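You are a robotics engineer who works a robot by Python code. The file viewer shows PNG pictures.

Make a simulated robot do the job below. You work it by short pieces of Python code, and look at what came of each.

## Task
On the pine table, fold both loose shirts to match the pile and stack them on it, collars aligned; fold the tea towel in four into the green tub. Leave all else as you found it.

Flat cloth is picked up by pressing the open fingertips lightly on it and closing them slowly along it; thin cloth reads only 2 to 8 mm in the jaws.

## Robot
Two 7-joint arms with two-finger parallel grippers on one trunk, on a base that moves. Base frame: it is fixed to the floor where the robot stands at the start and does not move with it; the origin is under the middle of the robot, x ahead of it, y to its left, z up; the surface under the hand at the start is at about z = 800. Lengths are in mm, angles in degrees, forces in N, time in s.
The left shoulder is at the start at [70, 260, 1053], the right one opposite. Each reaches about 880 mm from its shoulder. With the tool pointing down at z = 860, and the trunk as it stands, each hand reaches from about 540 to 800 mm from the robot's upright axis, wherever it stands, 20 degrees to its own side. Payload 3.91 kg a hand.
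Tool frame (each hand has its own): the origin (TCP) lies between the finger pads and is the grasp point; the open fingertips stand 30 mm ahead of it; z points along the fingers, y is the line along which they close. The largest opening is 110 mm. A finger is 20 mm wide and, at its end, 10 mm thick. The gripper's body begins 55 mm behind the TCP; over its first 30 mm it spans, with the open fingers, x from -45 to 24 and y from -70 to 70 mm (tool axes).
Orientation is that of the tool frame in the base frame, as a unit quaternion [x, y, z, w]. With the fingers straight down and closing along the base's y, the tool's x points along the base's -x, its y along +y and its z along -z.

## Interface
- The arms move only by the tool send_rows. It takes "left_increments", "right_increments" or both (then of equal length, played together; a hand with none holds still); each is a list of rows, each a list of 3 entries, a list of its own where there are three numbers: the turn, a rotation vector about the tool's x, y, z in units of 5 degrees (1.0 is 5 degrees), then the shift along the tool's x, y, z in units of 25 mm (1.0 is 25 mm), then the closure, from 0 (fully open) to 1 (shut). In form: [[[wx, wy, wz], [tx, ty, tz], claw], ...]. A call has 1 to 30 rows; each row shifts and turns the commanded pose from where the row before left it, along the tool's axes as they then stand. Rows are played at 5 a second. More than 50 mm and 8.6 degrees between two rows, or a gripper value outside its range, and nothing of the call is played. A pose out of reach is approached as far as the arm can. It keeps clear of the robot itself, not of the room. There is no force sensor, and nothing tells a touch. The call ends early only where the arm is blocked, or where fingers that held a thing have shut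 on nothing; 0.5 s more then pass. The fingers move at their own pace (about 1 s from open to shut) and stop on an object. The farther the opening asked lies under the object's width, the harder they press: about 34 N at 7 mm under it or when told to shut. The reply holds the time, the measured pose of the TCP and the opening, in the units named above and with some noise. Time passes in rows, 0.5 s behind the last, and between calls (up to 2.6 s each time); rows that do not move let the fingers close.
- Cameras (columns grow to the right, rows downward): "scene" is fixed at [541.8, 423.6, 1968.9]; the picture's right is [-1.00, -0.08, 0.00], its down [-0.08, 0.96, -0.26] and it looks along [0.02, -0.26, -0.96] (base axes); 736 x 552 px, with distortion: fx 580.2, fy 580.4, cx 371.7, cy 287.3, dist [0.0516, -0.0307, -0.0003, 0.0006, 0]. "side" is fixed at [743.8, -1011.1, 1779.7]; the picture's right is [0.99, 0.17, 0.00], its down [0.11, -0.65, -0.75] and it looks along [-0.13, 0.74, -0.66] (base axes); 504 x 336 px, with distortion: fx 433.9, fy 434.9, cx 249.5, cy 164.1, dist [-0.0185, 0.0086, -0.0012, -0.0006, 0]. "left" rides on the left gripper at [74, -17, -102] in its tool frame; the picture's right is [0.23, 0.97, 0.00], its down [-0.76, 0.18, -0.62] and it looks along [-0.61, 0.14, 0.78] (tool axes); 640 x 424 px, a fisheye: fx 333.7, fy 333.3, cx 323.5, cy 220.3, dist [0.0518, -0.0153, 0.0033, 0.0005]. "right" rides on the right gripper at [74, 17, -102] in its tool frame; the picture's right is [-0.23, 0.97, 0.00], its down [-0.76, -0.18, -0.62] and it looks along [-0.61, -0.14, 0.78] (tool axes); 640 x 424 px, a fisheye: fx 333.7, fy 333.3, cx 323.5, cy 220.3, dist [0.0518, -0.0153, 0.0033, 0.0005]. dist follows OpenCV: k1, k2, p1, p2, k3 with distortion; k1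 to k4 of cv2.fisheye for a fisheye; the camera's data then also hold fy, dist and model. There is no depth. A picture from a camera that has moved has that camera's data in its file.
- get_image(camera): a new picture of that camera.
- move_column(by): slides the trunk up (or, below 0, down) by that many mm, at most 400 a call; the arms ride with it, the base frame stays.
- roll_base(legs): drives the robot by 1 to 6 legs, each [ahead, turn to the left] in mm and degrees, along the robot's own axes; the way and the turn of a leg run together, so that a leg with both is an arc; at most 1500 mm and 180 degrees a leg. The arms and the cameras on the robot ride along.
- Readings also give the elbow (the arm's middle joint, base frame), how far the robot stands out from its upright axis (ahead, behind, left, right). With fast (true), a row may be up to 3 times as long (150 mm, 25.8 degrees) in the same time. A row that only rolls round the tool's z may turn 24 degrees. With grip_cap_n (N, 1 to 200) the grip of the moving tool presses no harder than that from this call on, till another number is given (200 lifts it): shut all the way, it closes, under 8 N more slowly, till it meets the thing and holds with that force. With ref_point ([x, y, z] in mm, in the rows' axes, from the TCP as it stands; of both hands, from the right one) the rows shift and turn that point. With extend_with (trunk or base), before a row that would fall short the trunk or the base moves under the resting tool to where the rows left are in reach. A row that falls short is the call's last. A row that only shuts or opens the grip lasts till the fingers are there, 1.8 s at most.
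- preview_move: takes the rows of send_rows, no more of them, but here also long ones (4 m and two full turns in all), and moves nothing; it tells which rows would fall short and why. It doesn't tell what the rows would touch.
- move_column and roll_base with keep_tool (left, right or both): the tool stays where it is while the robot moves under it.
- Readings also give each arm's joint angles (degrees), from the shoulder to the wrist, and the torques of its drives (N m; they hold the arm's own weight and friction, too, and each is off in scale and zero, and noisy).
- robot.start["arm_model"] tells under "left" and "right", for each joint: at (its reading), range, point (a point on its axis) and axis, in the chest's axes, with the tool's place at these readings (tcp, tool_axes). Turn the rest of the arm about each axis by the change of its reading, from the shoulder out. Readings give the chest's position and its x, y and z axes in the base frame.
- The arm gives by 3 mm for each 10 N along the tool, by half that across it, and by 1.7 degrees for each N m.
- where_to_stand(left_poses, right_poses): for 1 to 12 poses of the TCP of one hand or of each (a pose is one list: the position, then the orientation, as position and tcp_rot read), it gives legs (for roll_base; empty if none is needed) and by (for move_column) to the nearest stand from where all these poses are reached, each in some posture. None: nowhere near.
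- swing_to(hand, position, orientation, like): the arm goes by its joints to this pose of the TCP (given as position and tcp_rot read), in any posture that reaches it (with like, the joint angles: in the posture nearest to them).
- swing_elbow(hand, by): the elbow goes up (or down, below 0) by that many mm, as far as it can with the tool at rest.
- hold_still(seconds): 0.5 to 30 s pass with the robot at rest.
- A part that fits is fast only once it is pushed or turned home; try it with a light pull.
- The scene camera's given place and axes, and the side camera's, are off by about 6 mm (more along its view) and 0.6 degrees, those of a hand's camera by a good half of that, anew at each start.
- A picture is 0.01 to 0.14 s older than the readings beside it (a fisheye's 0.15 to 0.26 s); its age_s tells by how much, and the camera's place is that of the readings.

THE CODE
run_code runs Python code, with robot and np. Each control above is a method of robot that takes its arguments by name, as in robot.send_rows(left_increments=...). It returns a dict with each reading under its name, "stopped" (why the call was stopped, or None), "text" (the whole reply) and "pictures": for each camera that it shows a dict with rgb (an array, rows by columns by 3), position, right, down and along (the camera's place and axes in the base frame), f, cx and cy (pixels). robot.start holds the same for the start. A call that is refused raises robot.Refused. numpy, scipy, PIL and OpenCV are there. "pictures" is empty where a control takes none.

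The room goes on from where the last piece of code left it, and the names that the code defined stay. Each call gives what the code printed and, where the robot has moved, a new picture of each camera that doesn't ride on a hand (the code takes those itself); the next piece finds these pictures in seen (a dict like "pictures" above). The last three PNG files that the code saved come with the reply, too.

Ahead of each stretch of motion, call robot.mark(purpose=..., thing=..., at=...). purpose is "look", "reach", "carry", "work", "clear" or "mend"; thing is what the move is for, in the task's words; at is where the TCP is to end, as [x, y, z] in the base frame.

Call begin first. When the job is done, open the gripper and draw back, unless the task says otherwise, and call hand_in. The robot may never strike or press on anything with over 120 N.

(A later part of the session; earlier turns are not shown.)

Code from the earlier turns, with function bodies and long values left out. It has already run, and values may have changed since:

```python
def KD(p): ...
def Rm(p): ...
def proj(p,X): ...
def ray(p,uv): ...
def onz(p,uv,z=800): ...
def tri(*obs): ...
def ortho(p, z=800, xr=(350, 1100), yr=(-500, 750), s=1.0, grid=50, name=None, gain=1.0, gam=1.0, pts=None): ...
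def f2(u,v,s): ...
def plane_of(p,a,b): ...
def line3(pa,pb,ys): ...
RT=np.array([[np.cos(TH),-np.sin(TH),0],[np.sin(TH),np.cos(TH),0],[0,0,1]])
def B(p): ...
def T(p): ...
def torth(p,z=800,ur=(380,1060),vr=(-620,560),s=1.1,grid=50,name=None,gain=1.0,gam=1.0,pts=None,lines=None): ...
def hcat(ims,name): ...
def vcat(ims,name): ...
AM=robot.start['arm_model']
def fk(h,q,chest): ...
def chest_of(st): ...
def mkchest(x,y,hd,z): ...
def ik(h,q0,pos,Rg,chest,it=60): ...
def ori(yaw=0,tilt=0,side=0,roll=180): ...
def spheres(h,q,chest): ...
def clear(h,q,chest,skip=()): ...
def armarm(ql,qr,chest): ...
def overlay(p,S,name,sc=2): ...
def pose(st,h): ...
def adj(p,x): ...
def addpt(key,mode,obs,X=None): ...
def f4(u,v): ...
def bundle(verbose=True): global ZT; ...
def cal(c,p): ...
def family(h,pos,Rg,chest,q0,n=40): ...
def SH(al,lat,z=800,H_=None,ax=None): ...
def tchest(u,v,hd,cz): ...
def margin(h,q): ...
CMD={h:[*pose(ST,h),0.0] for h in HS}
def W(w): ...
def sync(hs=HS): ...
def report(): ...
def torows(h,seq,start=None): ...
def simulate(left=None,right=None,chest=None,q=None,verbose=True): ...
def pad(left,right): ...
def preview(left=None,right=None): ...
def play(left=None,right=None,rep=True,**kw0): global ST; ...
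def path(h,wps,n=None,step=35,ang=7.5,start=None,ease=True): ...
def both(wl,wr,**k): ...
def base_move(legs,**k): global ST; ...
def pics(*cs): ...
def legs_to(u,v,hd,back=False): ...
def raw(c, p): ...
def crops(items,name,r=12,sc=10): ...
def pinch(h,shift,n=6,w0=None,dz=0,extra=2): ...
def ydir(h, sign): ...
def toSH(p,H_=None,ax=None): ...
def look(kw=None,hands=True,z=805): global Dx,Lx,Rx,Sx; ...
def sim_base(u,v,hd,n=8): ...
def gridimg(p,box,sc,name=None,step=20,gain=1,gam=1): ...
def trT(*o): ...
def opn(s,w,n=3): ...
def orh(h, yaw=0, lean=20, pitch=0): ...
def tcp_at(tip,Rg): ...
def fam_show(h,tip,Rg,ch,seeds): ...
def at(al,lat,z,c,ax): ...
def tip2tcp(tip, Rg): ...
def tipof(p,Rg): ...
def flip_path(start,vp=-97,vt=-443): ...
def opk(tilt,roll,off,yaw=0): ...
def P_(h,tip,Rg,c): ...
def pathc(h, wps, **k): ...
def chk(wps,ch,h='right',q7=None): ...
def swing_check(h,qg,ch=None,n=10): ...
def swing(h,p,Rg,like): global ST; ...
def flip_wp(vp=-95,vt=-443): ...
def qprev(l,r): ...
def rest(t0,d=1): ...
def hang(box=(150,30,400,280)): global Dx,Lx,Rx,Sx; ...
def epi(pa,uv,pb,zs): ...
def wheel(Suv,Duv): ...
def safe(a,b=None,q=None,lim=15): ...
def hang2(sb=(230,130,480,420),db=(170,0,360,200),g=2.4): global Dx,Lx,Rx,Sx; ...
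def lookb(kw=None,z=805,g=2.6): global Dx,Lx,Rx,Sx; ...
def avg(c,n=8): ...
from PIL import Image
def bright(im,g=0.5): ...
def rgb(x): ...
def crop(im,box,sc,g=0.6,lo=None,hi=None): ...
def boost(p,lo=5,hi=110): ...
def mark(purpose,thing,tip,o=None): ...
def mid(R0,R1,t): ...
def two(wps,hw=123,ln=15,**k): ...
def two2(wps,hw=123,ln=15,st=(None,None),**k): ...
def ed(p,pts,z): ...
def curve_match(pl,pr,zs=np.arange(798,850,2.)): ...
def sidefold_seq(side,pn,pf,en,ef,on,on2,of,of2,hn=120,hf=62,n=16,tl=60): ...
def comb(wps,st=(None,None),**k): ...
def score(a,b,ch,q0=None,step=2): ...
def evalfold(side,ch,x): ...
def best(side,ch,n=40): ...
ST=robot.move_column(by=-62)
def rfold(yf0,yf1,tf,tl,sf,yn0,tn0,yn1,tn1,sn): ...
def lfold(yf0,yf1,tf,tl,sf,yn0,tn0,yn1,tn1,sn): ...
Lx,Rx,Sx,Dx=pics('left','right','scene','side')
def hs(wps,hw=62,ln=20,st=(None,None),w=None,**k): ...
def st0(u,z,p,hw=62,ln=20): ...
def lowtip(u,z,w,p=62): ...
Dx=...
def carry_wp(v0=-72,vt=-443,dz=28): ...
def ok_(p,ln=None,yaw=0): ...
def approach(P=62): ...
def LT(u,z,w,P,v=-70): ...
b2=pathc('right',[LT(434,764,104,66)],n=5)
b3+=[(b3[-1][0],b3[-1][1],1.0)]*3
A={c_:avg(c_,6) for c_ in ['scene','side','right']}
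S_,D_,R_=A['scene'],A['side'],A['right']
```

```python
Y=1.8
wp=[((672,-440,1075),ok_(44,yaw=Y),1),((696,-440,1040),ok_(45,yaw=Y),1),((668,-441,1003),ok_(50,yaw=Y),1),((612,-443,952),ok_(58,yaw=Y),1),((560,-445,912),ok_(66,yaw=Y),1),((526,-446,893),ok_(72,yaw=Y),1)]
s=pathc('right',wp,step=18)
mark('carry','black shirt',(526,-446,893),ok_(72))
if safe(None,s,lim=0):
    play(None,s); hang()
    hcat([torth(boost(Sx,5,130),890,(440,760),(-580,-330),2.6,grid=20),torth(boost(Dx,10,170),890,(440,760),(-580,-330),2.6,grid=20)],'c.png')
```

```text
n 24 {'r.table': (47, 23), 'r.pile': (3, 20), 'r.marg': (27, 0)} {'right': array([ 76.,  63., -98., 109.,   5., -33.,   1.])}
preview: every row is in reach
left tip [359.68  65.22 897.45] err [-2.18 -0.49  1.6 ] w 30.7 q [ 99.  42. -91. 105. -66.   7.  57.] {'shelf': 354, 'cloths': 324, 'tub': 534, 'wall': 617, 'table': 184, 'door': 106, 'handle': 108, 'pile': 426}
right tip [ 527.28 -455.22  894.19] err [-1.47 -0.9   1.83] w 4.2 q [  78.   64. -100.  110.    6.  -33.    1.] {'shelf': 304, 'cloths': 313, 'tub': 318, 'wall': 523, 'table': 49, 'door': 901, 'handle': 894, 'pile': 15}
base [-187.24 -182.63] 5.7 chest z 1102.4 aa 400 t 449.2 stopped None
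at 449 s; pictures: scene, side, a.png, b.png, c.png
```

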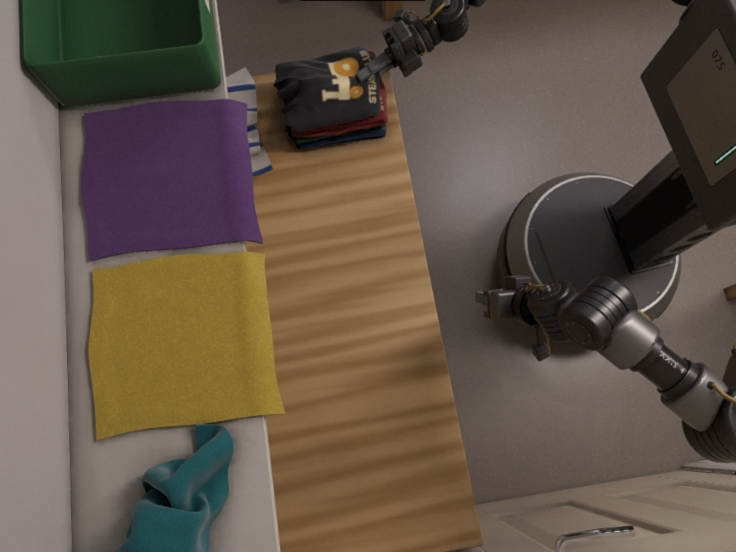

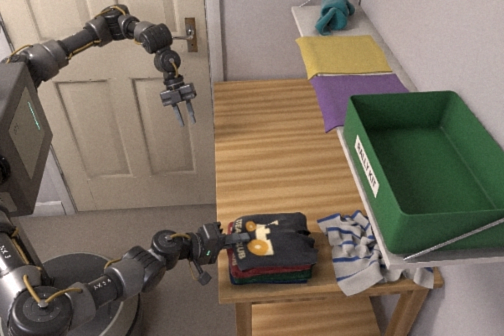

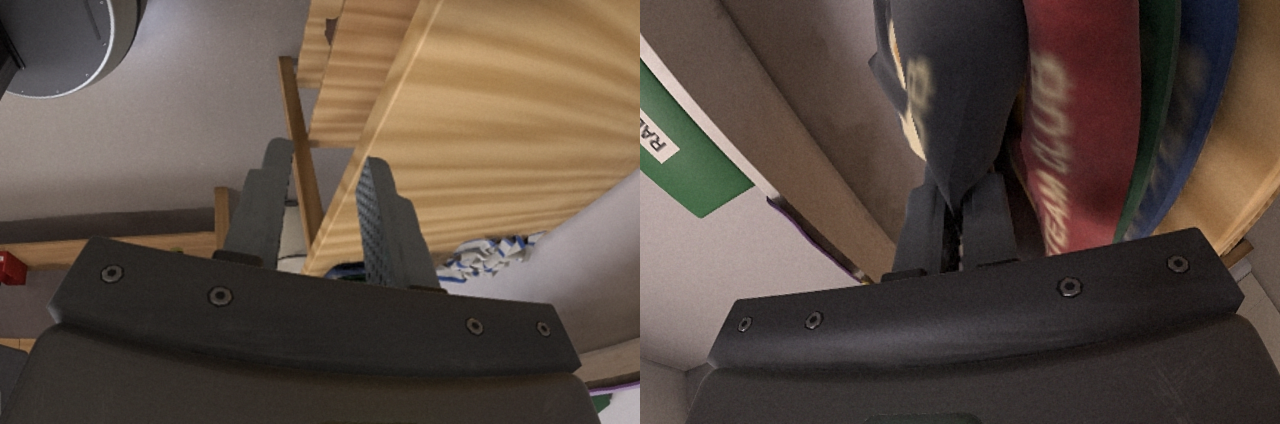

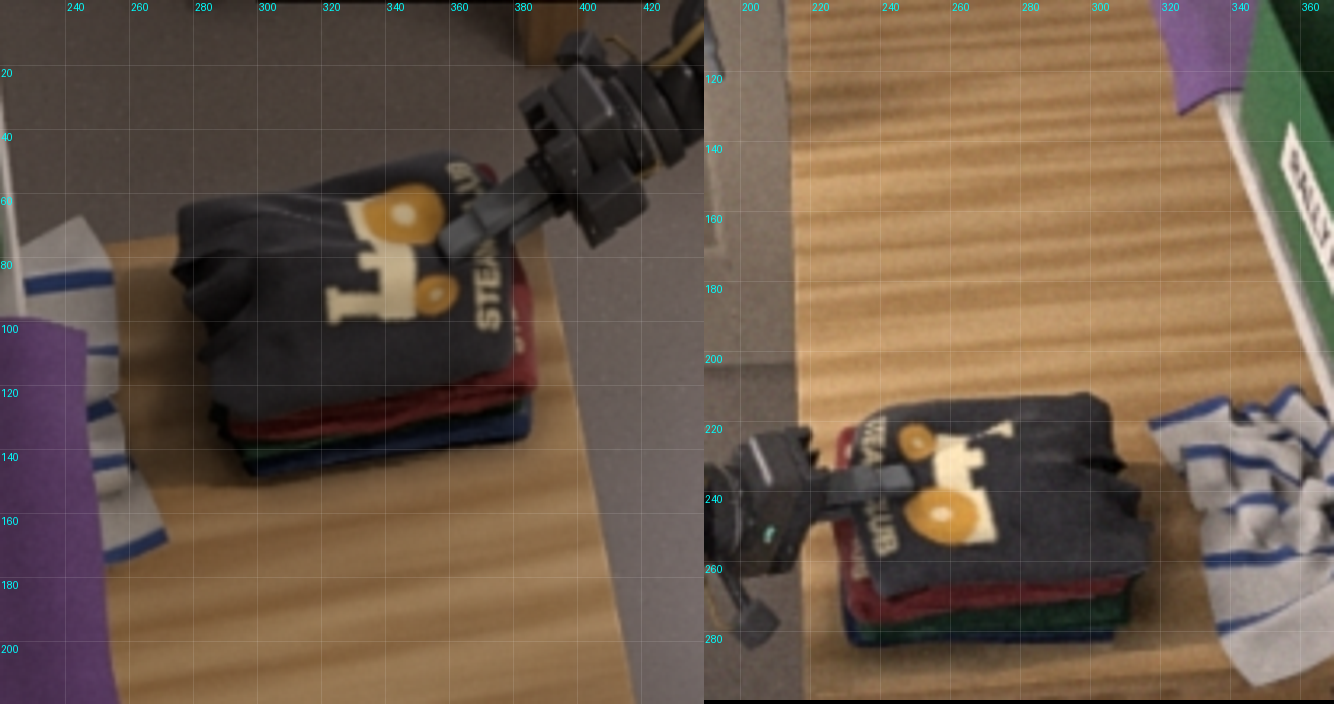

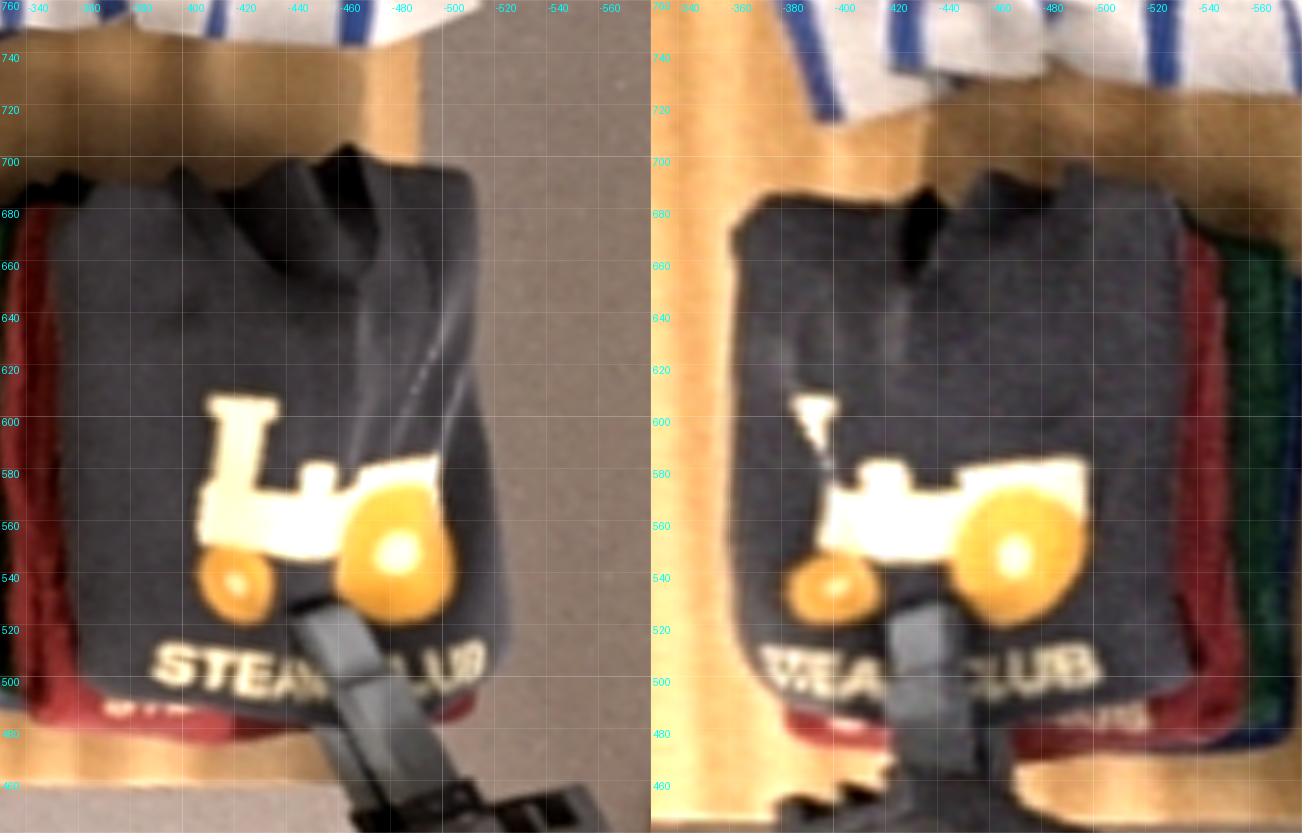

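```python
import inspect, linecache
report()
sc,sd,rc=pics('scene','side','right')
Image.fromarray(sc['rgb']).save('a.png'); Image.fromarray(sd['rgb']).resize((1008,672)).save('b.png'); Image.fromarray(rc['rgb']).save('c.png')
```

```text
left tip [359.68  65.22 897.45] err [-2.18 -0.49  1.6 ] w 30.7 q [ 99.  42. -91. 105. -66.   7.  57.] {'shelf': 354, 'cloths': 324, 'tub': 534, 'wall': 617, 'table': 184, 'door': 106, 'handle': 108, 'pile': 426}
right tip [ 527.28 -455.22  894.19] err [-1.47 -0.9   1.83] w 4.2 q [  78.   64. -100.  110.    6.  -33.    1.] {'shelf': 304, 'cloths': 313, 'tub': 318, 'wall': 523, 'table': 49, 'door': 901, 'handle': 894, 'pile': 15}
base [-187.24 -182.63] 5.7 chest z 1102.4 aa 400 t 449.2 stopped None
at 452 s; pictures: a.png, b.png, c.png
```

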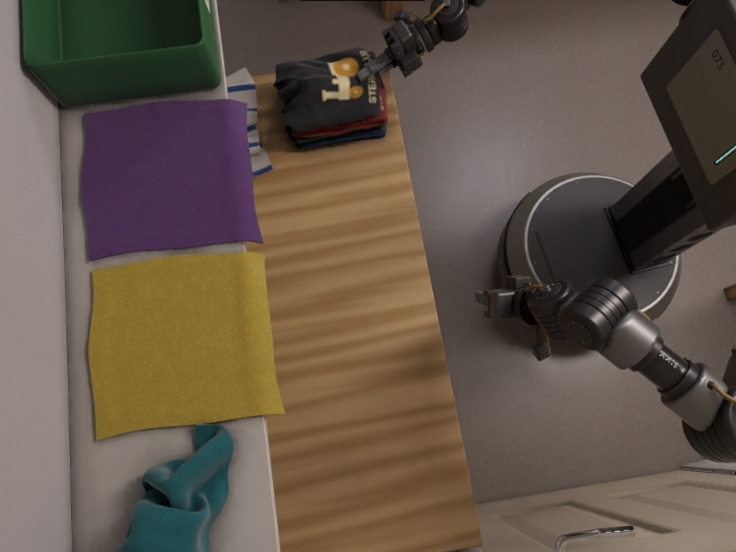

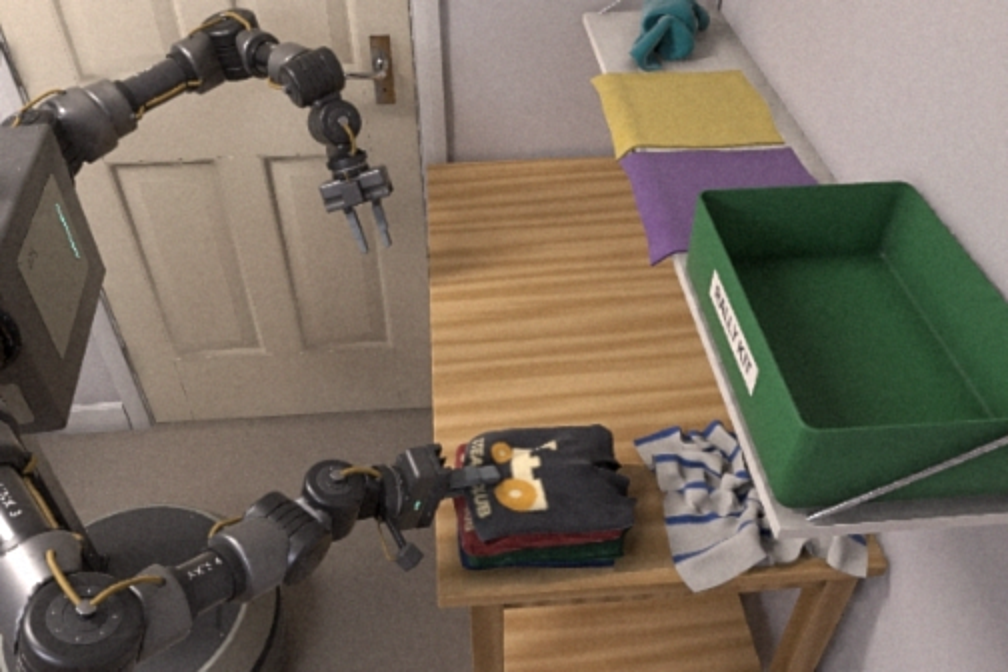

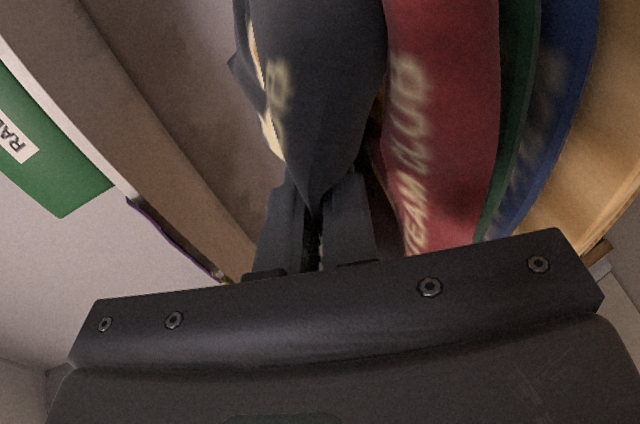

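```python
print(RT.T@CMD['right'][1])
b=pathc('right',[((517,-446,887),ok_(78,yaw=1.5),None)],n=4)
print(RT.T@b[-1][1])
mark('carry','black shirt onto the pile',(517,-446,887),ok_(78,yaw=1.5))
if safe(None,b,-20): play(None,b)
sc,sd,rc=pics('scene','side','right')
hcat([gridimg(sc,(250,20,430,170),4,gam=.7),gridimg(sd,(200,190,350,310),4.5,gam=.7)],'a.png'); Image.fromarray(rc['rgb']).save('c.png')
```

```text
[[ 0.31 -0.31  0.9 ]
 [-0.95 -0.01  0.32]
 [-0.09 -0.95 -0.3 ]]
[[ 0.31 -0.21  0.93]
 [-0.95 -0.01  0.32]
 [-0.06 -0.98 -0.2 ]]
n 4 {'r.table': (33, 3), 'r.pile': (3, 3), 'r.marg': (34, 1)} {'right': array([  72.,   63., -102.,  110.,   21.,  -33.,   -9.])}
preview: every row is in reach
at 452 s; pictures: scene, side, a.png, c.png
```

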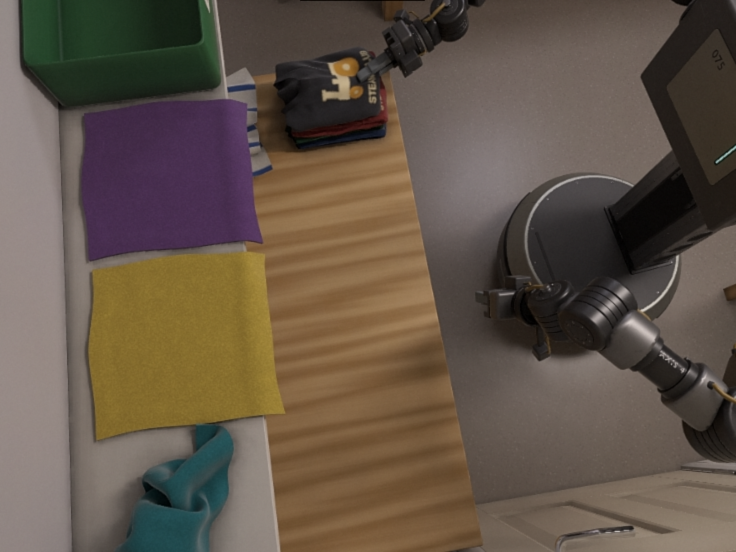

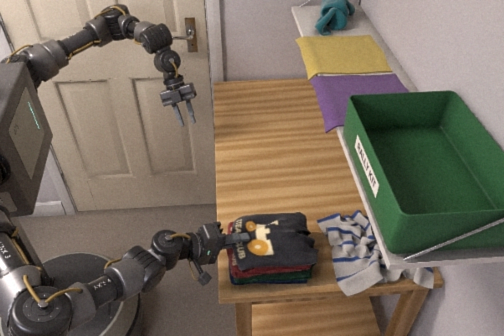

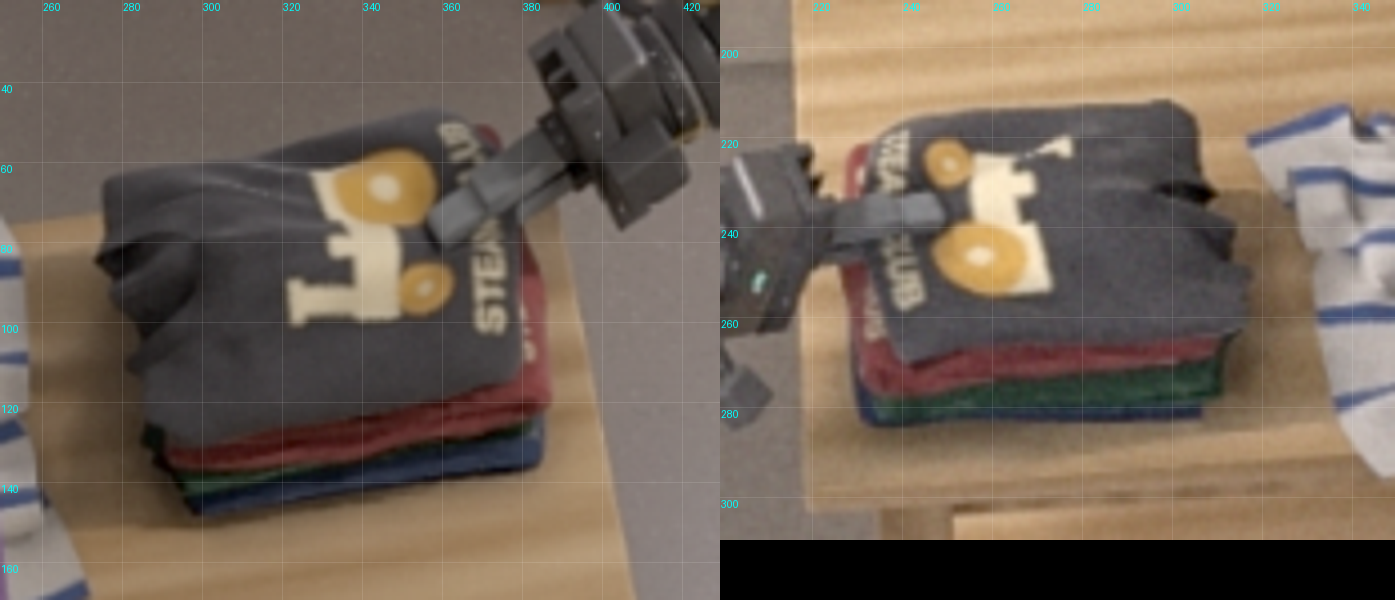

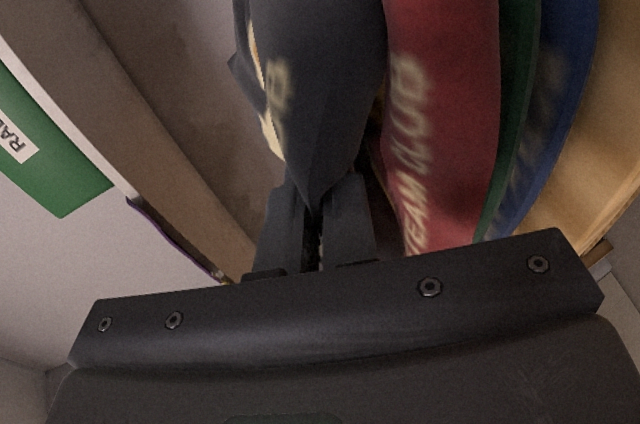

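```python
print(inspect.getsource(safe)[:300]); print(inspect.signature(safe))
print(tipof(*CMD['right'][:2]), ST['clock'])
print(repr(preview(None,b)))
```

```text
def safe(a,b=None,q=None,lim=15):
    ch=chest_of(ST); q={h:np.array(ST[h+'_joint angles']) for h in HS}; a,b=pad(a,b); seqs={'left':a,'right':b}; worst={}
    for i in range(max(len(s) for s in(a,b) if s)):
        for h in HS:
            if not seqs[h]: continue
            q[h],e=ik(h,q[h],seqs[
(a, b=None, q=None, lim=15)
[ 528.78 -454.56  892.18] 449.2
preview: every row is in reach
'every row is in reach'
at 455 s; pictures: scene, side
```

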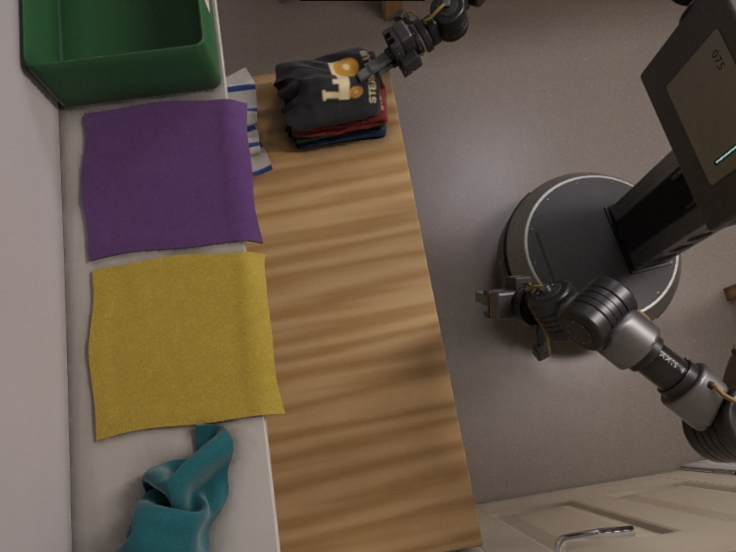

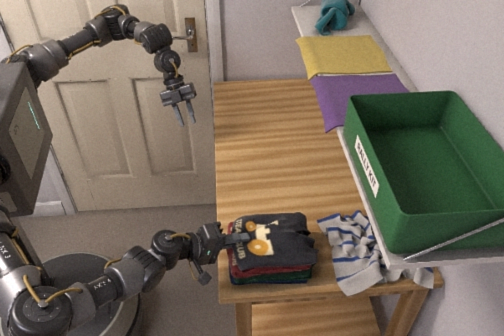

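```python
mark('carry','black shirt onto the pile',(517,-446,887),ok_(78,yaw=1.5))
if safe(None,b,lim=-5): play(None,b)
sc,sd,rc=pics('scene','side','right')
hcat([gridimg(sc,(250,20,430,170),4,gam=.7),gridimg(sd,(200,190,350,310),4.5,gam=.7)],'a.png'); Image.fromarray(rc['rgb']).save('c.png')
```

```text
n 4 {'r.table': (33, 3), 'r.pile': (3, 3), 'r.marg': (34, 1)} {'right': array([  72.,   63., -102.,  110.,   21.,  -33.,   -9.])}
preview: every row is in reach
left tip [359.7   65.32 897.45] err [-2.16 -0.39  1.6 ] w 30.7 q [ 99.  42. -91. 105. -66.   7.  57.] {'shelf': 354, 'cloths': 324, 'tub': 534, 'wall': 618, 'table': 184, 'door': 106, 'handle': 108, 'pile': 426}
right tip [ 517.69 -452.9   888.76] err [-1.17 -1.22  2.04] w 4.2 q [  71.   63. -101.  110.   21.  -33.  -10.] {'shelf': 325, 'cloths': 332, 'tub': 340, 'wall': 532, 'table': 35, 'door': 901, 'handle': 894, 'pile': 5}
base [-187.24 -182.63] 5.7 chest z 1102.4 aa 400 t 456.4 stopped None
at 457 s; pictures: scene, side, a.png, c.png
```

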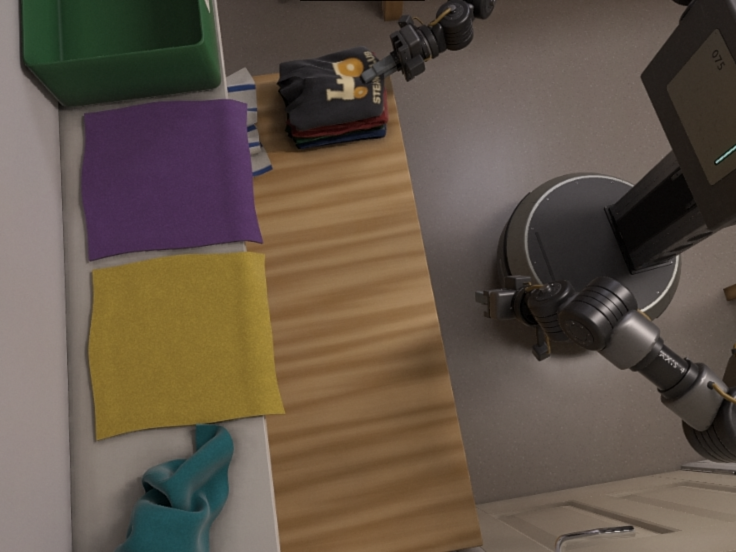

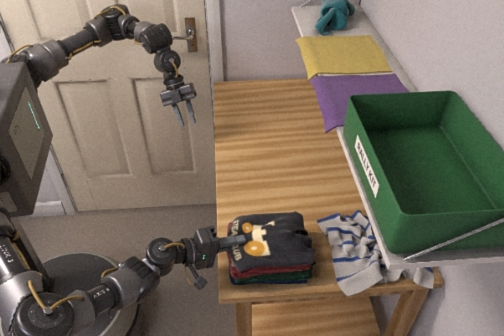

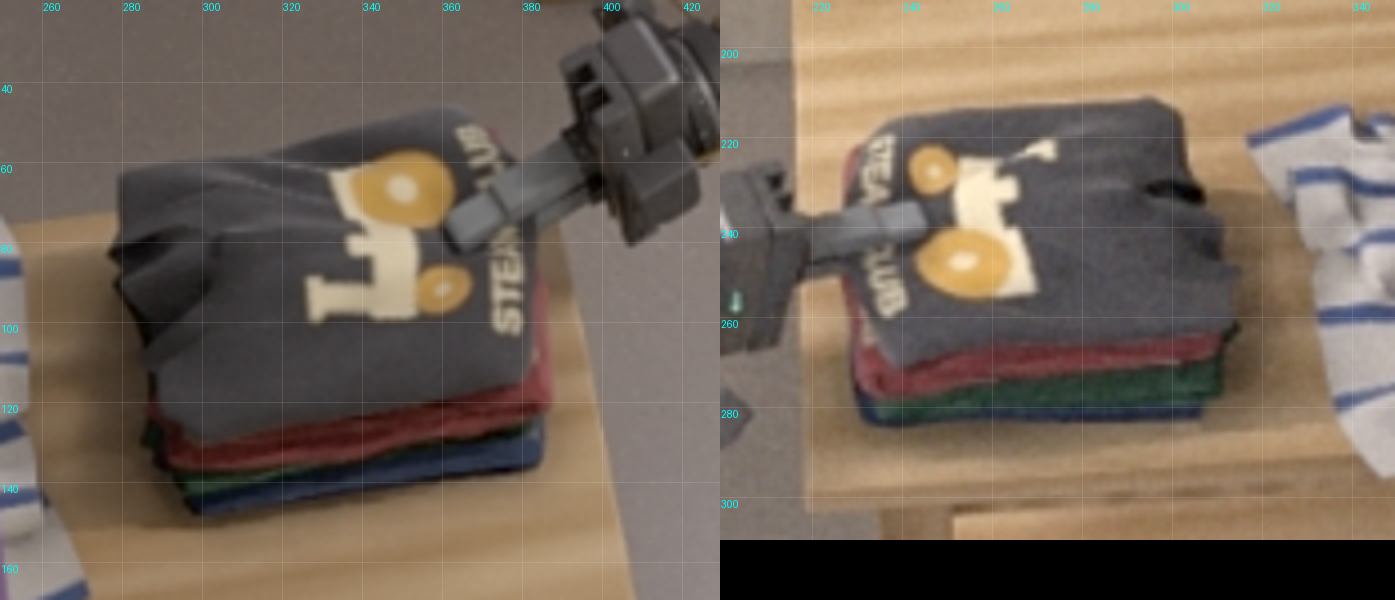

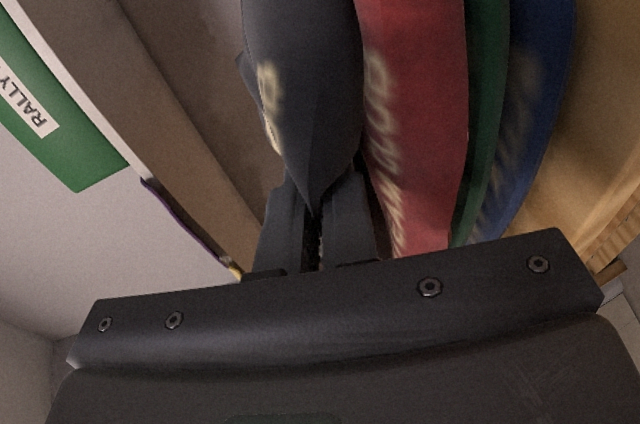

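```python
R_=ok_(79,yaw=1.5)
b=pathc('right',[((514,-446.5,899),R_,W(32))],n=4)
b=b+[b[-1]]*3
b+=pathc('right',[((485,-455,899),R_,W(32)),((452,-464,902),R_,W(32)),((425,-470,915),ok_(74,yaw=1.5),W(32))],start=b[-1],n=9)
mark('clear','black shirt',(425,-470,915),ok_(74,yaw=1.5))
if safe(None,b,lim=-5): play(None,b)
sc,sd,rc=pics('scene','side','right')
hcat([gridimg(sc,(250,20,430,170),4,gam=.7),gridimg(sd,(200,190,350,310),4.5,gam=.7)],'a.png'); Image.fromarray(rc['rgb']).save('c.png')
```

```text
n 16 {'r.table': (35, 0), 'r.pile': (5, 0), 'r.marg': (15, 15)} {'right': array([  74.,   76., -102.,  129.,   16.,  -39.,   -9.])}
preview: every row is in reach
left tip [359.51  65.37 897.55] err [-2.35 -0.34  1.7 ] w 30.7 q [ 99.  42. -91. 105. -66.   7.  57.] {'shelf': 354, 'cloths': 324, 'tub': 534, 'wall': 618, 'table': 184, 'door': 106, 'handle': 108, 'pile': 426}
right tip [ 425.56 -479.48  916.42] err [-2.05 -1.4   1.99] w 32.0 q [ 72.  77. -99. 129.  16. -39.  -9.] {'shelf': 390, 'cloths': 399, 'tub': 406, 'wall': 625, 'table': 126, 'door': 901, 'handle': 894, 'pile': 76}
base [-187.24 -182.63] 5.7 chest z 1102.3 aa 400 t 460.2 stopped None
at 460 s; pictures: scene, side, a.png, c.png
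```

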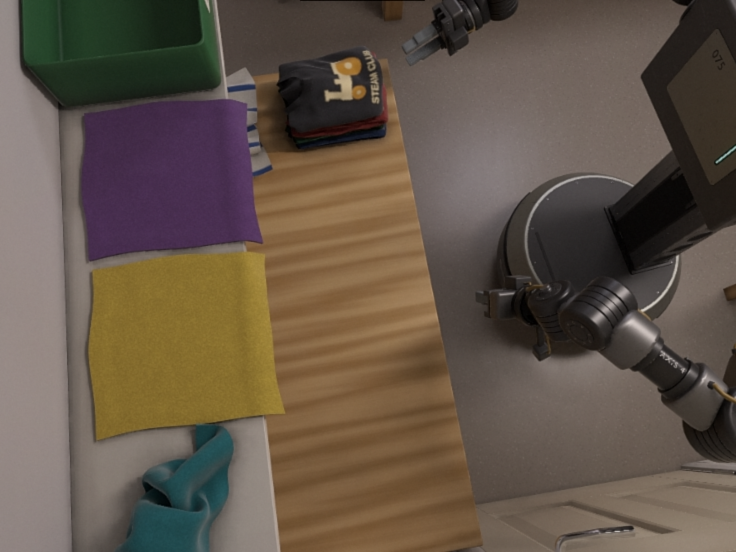

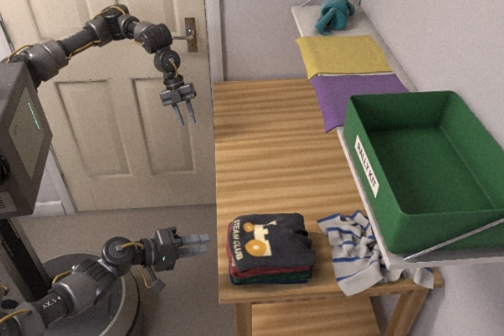

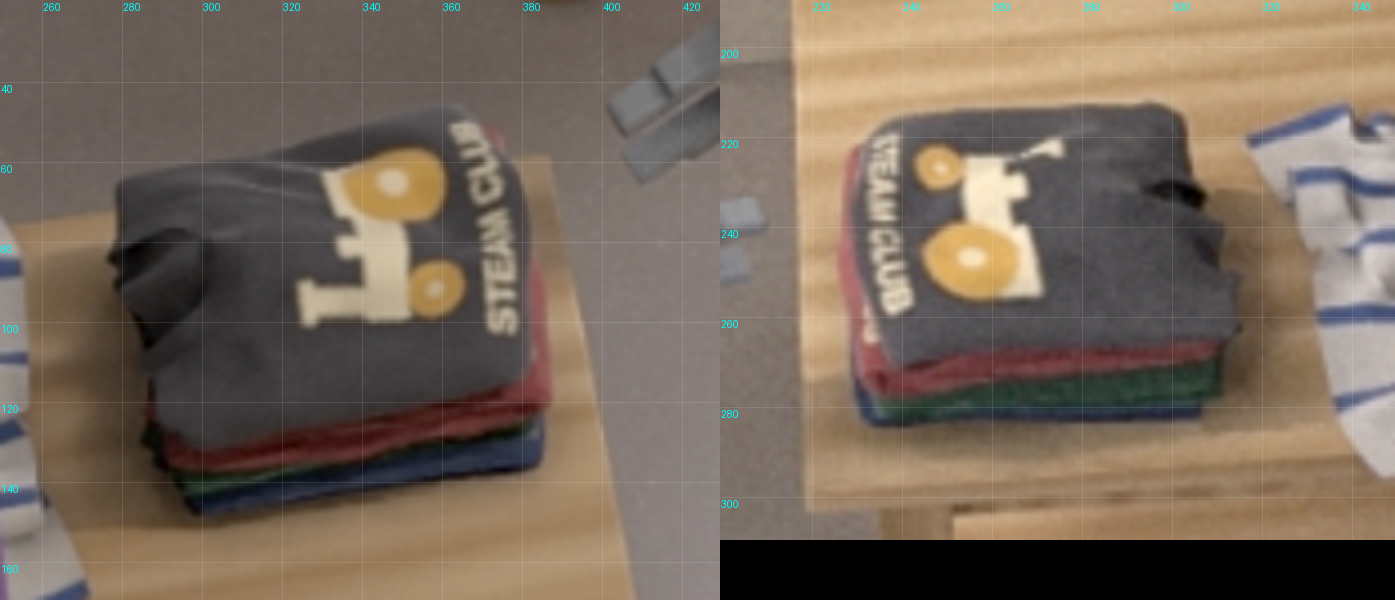

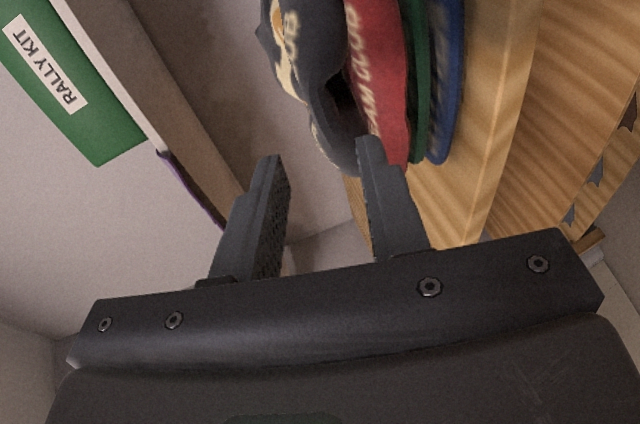

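```python
rc=avg('right',6); lc=avg('left',6); sc=avg('scene',6); sd=avg('side',6)
I=crop(rc['rgb'],(220,0,520,240),3.5,g=.6); I.rotate(-90,expand=True).save('a.png')
Image.fromarray(lc['rgb'].astype(np.uint8)).save('b.png')
hcat([crop(sc['rgb'],(260,30,400,160),5.5,g=.55),crop(sd['rgb'],(215,200,335,300),6.5,g=.6)],'c.png')
```

```text
at 460 s; pictures: a.png, b.png, c.png
```

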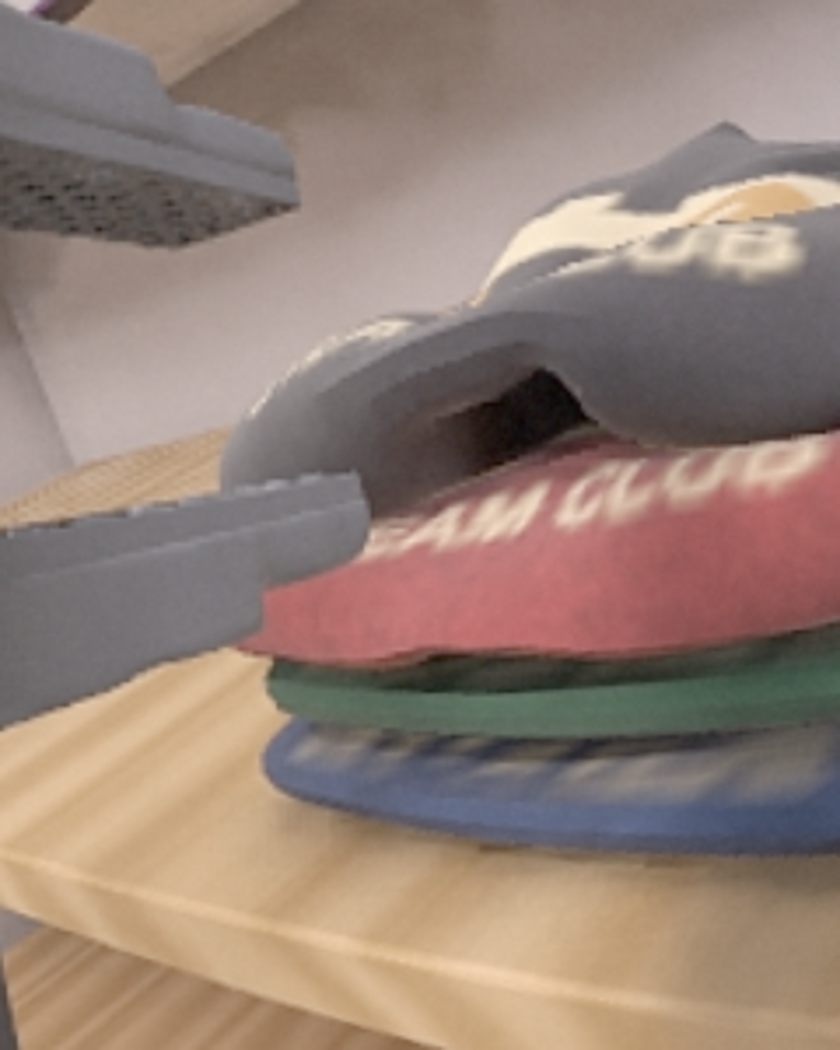

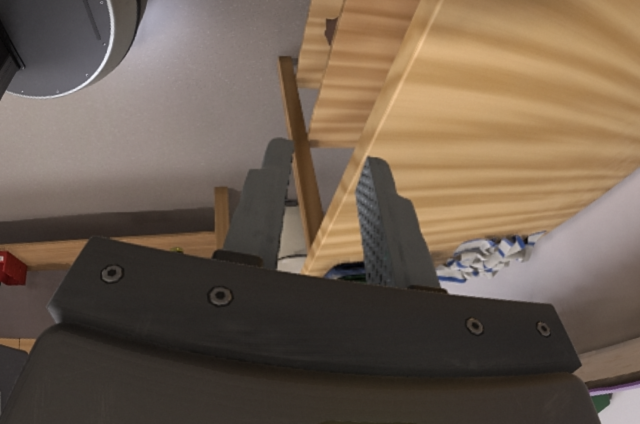

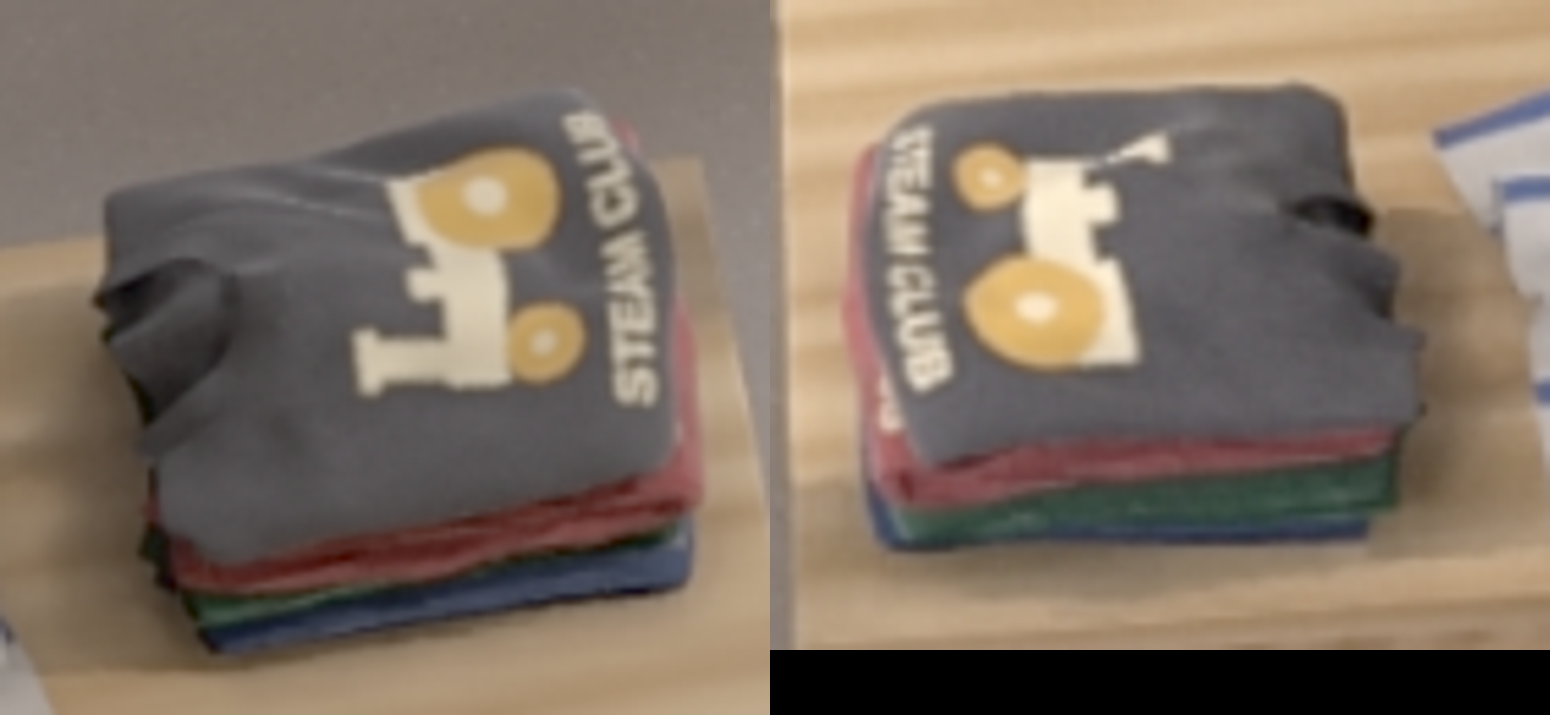

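```python
def S_(x,y): return (260+x/5.5-.5,30+y/5.5-.5)
def D_(x,y): return (215+(x-770)/6.5-.5,200+y/6.5-.5)
for nm,s,d in [('big',(487,195),(1037,307)),('small',(545,342),(992,178)),('boiler corner right',(388,185),(1140,362)),('dome',(412,285),(1115,205)),('chimney',(358,362),(1166,148)),('collar front',(235,300),(1296,212)),('B',(582,125),(928,382)),('S',(632,398),(915,133))]:
    print(nm,trT((sc,S_(*s)),(sd,D_(*d))))
# towel views
hcat([crop(sd['rgb'],(305,195,450,305),8,g=.8)],'a.png')
crop(lc['rgb'],(420,215,560,300),8,g=.8).save('b.png')
```

```text
big (array([ 541.7, -478.5,  900.2]), [1.0, 1.0])
small (array([ 529.6, -412.6,  900.4]), [1.3, 1.3])
boiler corner right (array([ 578.9, -498. ,  887.4]), [0.1, 0.1])
dome (array([ 576.2, -438.2,  909.6]), [1.0, 1.0])
chimney (array([ 600.5, -409.8,  908.8]), [1.4, 1.4])
collar front (array([ 645.3, -444.9,  906.4]), [1.5, 1.5])
B (array([ 499. , -506.6,  895.1]), [2.3, 2.3])
S (array([ 500.4, -385. ,  899. ]), [1.7, 1.7])
at 460 s; pictures: a.png, b.png
```

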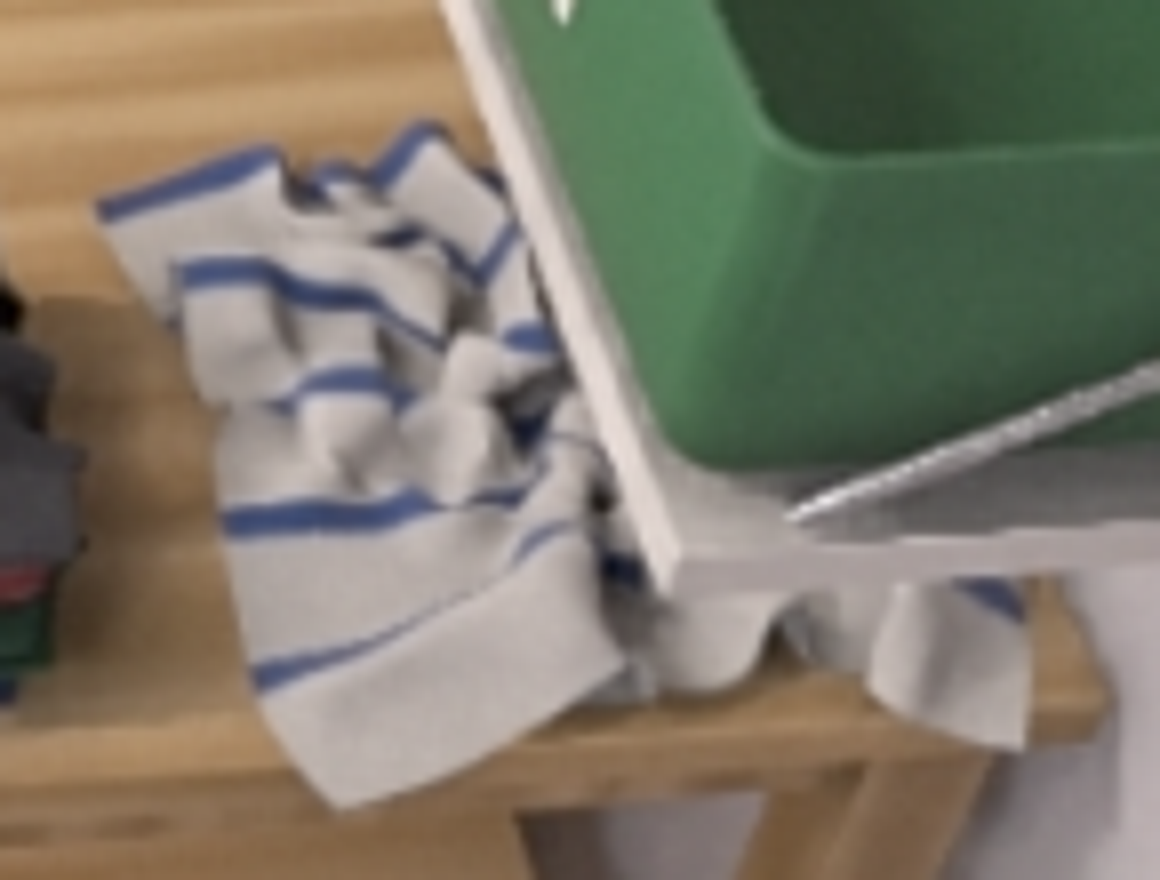

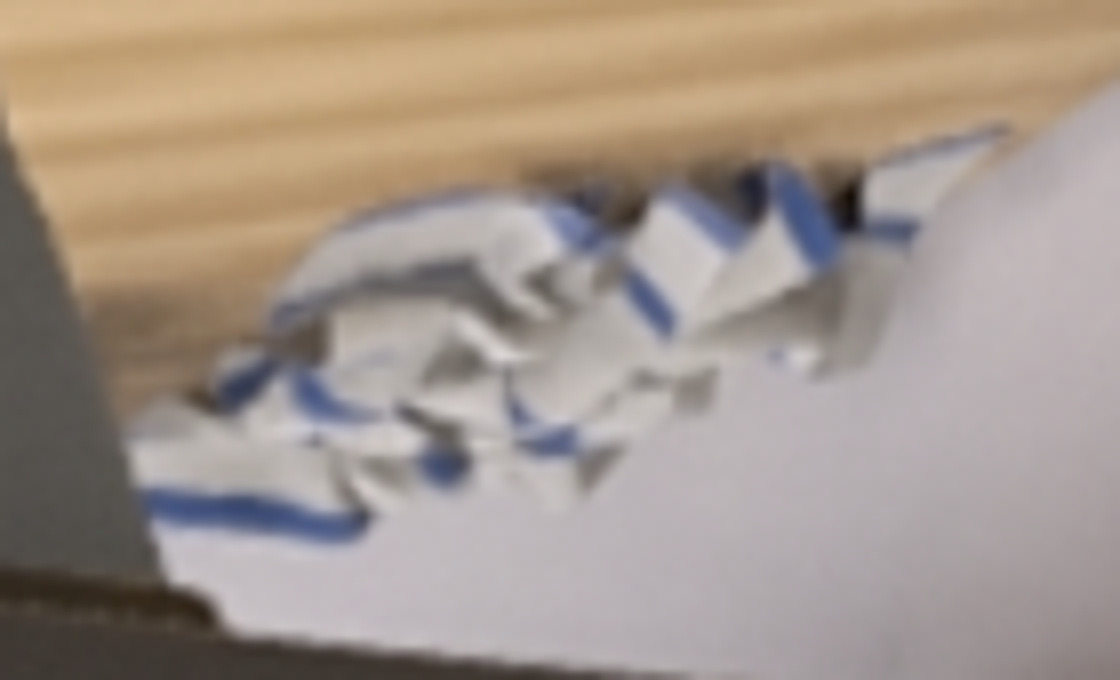

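```python
hcat([gridimg(sc,(215,55,295,185),7,step=10,gam=.7),gridimg(sd,(305,200,400,305),8.5,step=10)],'a.png')
def D2(x,y): return (305+x/8-.5,195+y/8-.5)
for nm,p in [('A',(97,210)),('s5',(222,522)),('s6',(255,680)),('B',(340,808)),('D',(1022,750)),('s3',(175,275)),('s4',(225,405))]:
    print(nm,ed(sd,[D2(*p)],802),ed(sd,[D2(*p)],825))
def L2(x,y): return (420+x/8-.5,215+y/8-.5)
print('C',ed(lc,[L2(1010,128)],802),'A',ed(lc,[L2(272,325)],802))
print(AM['left']['range'],AM['right']['range'])
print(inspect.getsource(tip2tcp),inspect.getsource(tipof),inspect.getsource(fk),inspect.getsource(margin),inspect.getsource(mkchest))
print(ST['text'])
```

```text
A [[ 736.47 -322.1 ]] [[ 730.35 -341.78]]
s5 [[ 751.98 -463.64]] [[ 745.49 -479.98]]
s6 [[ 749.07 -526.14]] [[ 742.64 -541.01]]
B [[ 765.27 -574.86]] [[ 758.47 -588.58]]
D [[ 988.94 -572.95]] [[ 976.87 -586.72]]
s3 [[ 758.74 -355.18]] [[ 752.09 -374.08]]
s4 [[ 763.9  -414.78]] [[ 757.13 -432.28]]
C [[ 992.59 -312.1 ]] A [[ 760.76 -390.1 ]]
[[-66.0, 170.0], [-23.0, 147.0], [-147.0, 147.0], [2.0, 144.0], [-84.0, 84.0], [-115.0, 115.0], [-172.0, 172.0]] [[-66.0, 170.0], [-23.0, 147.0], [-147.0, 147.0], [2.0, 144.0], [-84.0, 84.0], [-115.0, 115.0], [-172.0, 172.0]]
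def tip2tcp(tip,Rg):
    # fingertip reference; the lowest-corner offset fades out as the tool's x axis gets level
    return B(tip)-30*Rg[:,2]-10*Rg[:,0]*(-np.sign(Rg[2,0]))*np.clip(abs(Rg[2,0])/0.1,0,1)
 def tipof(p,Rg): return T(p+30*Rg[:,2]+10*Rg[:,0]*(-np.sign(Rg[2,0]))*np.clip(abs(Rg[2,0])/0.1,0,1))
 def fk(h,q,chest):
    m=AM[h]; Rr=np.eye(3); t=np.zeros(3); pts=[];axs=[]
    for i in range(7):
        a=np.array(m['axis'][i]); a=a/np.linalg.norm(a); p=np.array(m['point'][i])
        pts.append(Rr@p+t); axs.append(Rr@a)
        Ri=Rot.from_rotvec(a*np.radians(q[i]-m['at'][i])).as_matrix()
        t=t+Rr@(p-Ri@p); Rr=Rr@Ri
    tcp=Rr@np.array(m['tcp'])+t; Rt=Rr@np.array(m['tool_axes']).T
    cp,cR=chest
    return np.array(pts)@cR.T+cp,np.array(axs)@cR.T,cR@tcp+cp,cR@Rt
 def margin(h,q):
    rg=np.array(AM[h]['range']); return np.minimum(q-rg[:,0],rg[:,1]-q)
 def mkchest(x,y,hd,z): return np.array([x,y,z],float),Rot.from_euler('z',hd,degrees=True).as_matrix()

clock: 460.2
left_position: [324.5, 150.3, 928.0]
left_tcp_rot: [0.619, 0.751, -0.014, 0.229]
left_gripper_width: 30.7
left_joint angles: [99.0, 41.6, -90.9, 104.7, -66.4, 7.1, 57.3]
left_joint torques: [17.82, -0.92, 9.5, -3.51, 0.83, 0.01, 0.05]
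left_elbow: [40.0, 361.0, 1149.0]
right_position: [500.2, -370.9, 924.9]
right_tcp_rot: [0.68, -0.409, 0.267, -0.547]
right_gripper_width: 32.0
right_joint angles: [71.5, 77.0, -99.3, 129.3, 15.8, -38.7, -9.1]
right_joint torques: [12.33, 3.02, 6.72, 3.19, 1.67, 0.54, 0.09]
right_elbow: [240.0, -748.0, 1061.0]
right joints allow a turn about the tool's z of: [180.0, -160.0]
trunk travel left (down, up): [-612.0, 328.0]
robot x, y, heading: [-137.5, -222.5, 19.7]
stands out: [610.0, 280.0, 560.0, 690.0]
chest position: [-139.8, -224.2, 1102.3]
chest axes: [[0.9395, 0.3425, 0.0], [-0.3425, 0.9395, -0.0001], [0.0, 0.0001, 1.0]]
at 460 s; pictures: a.png
```

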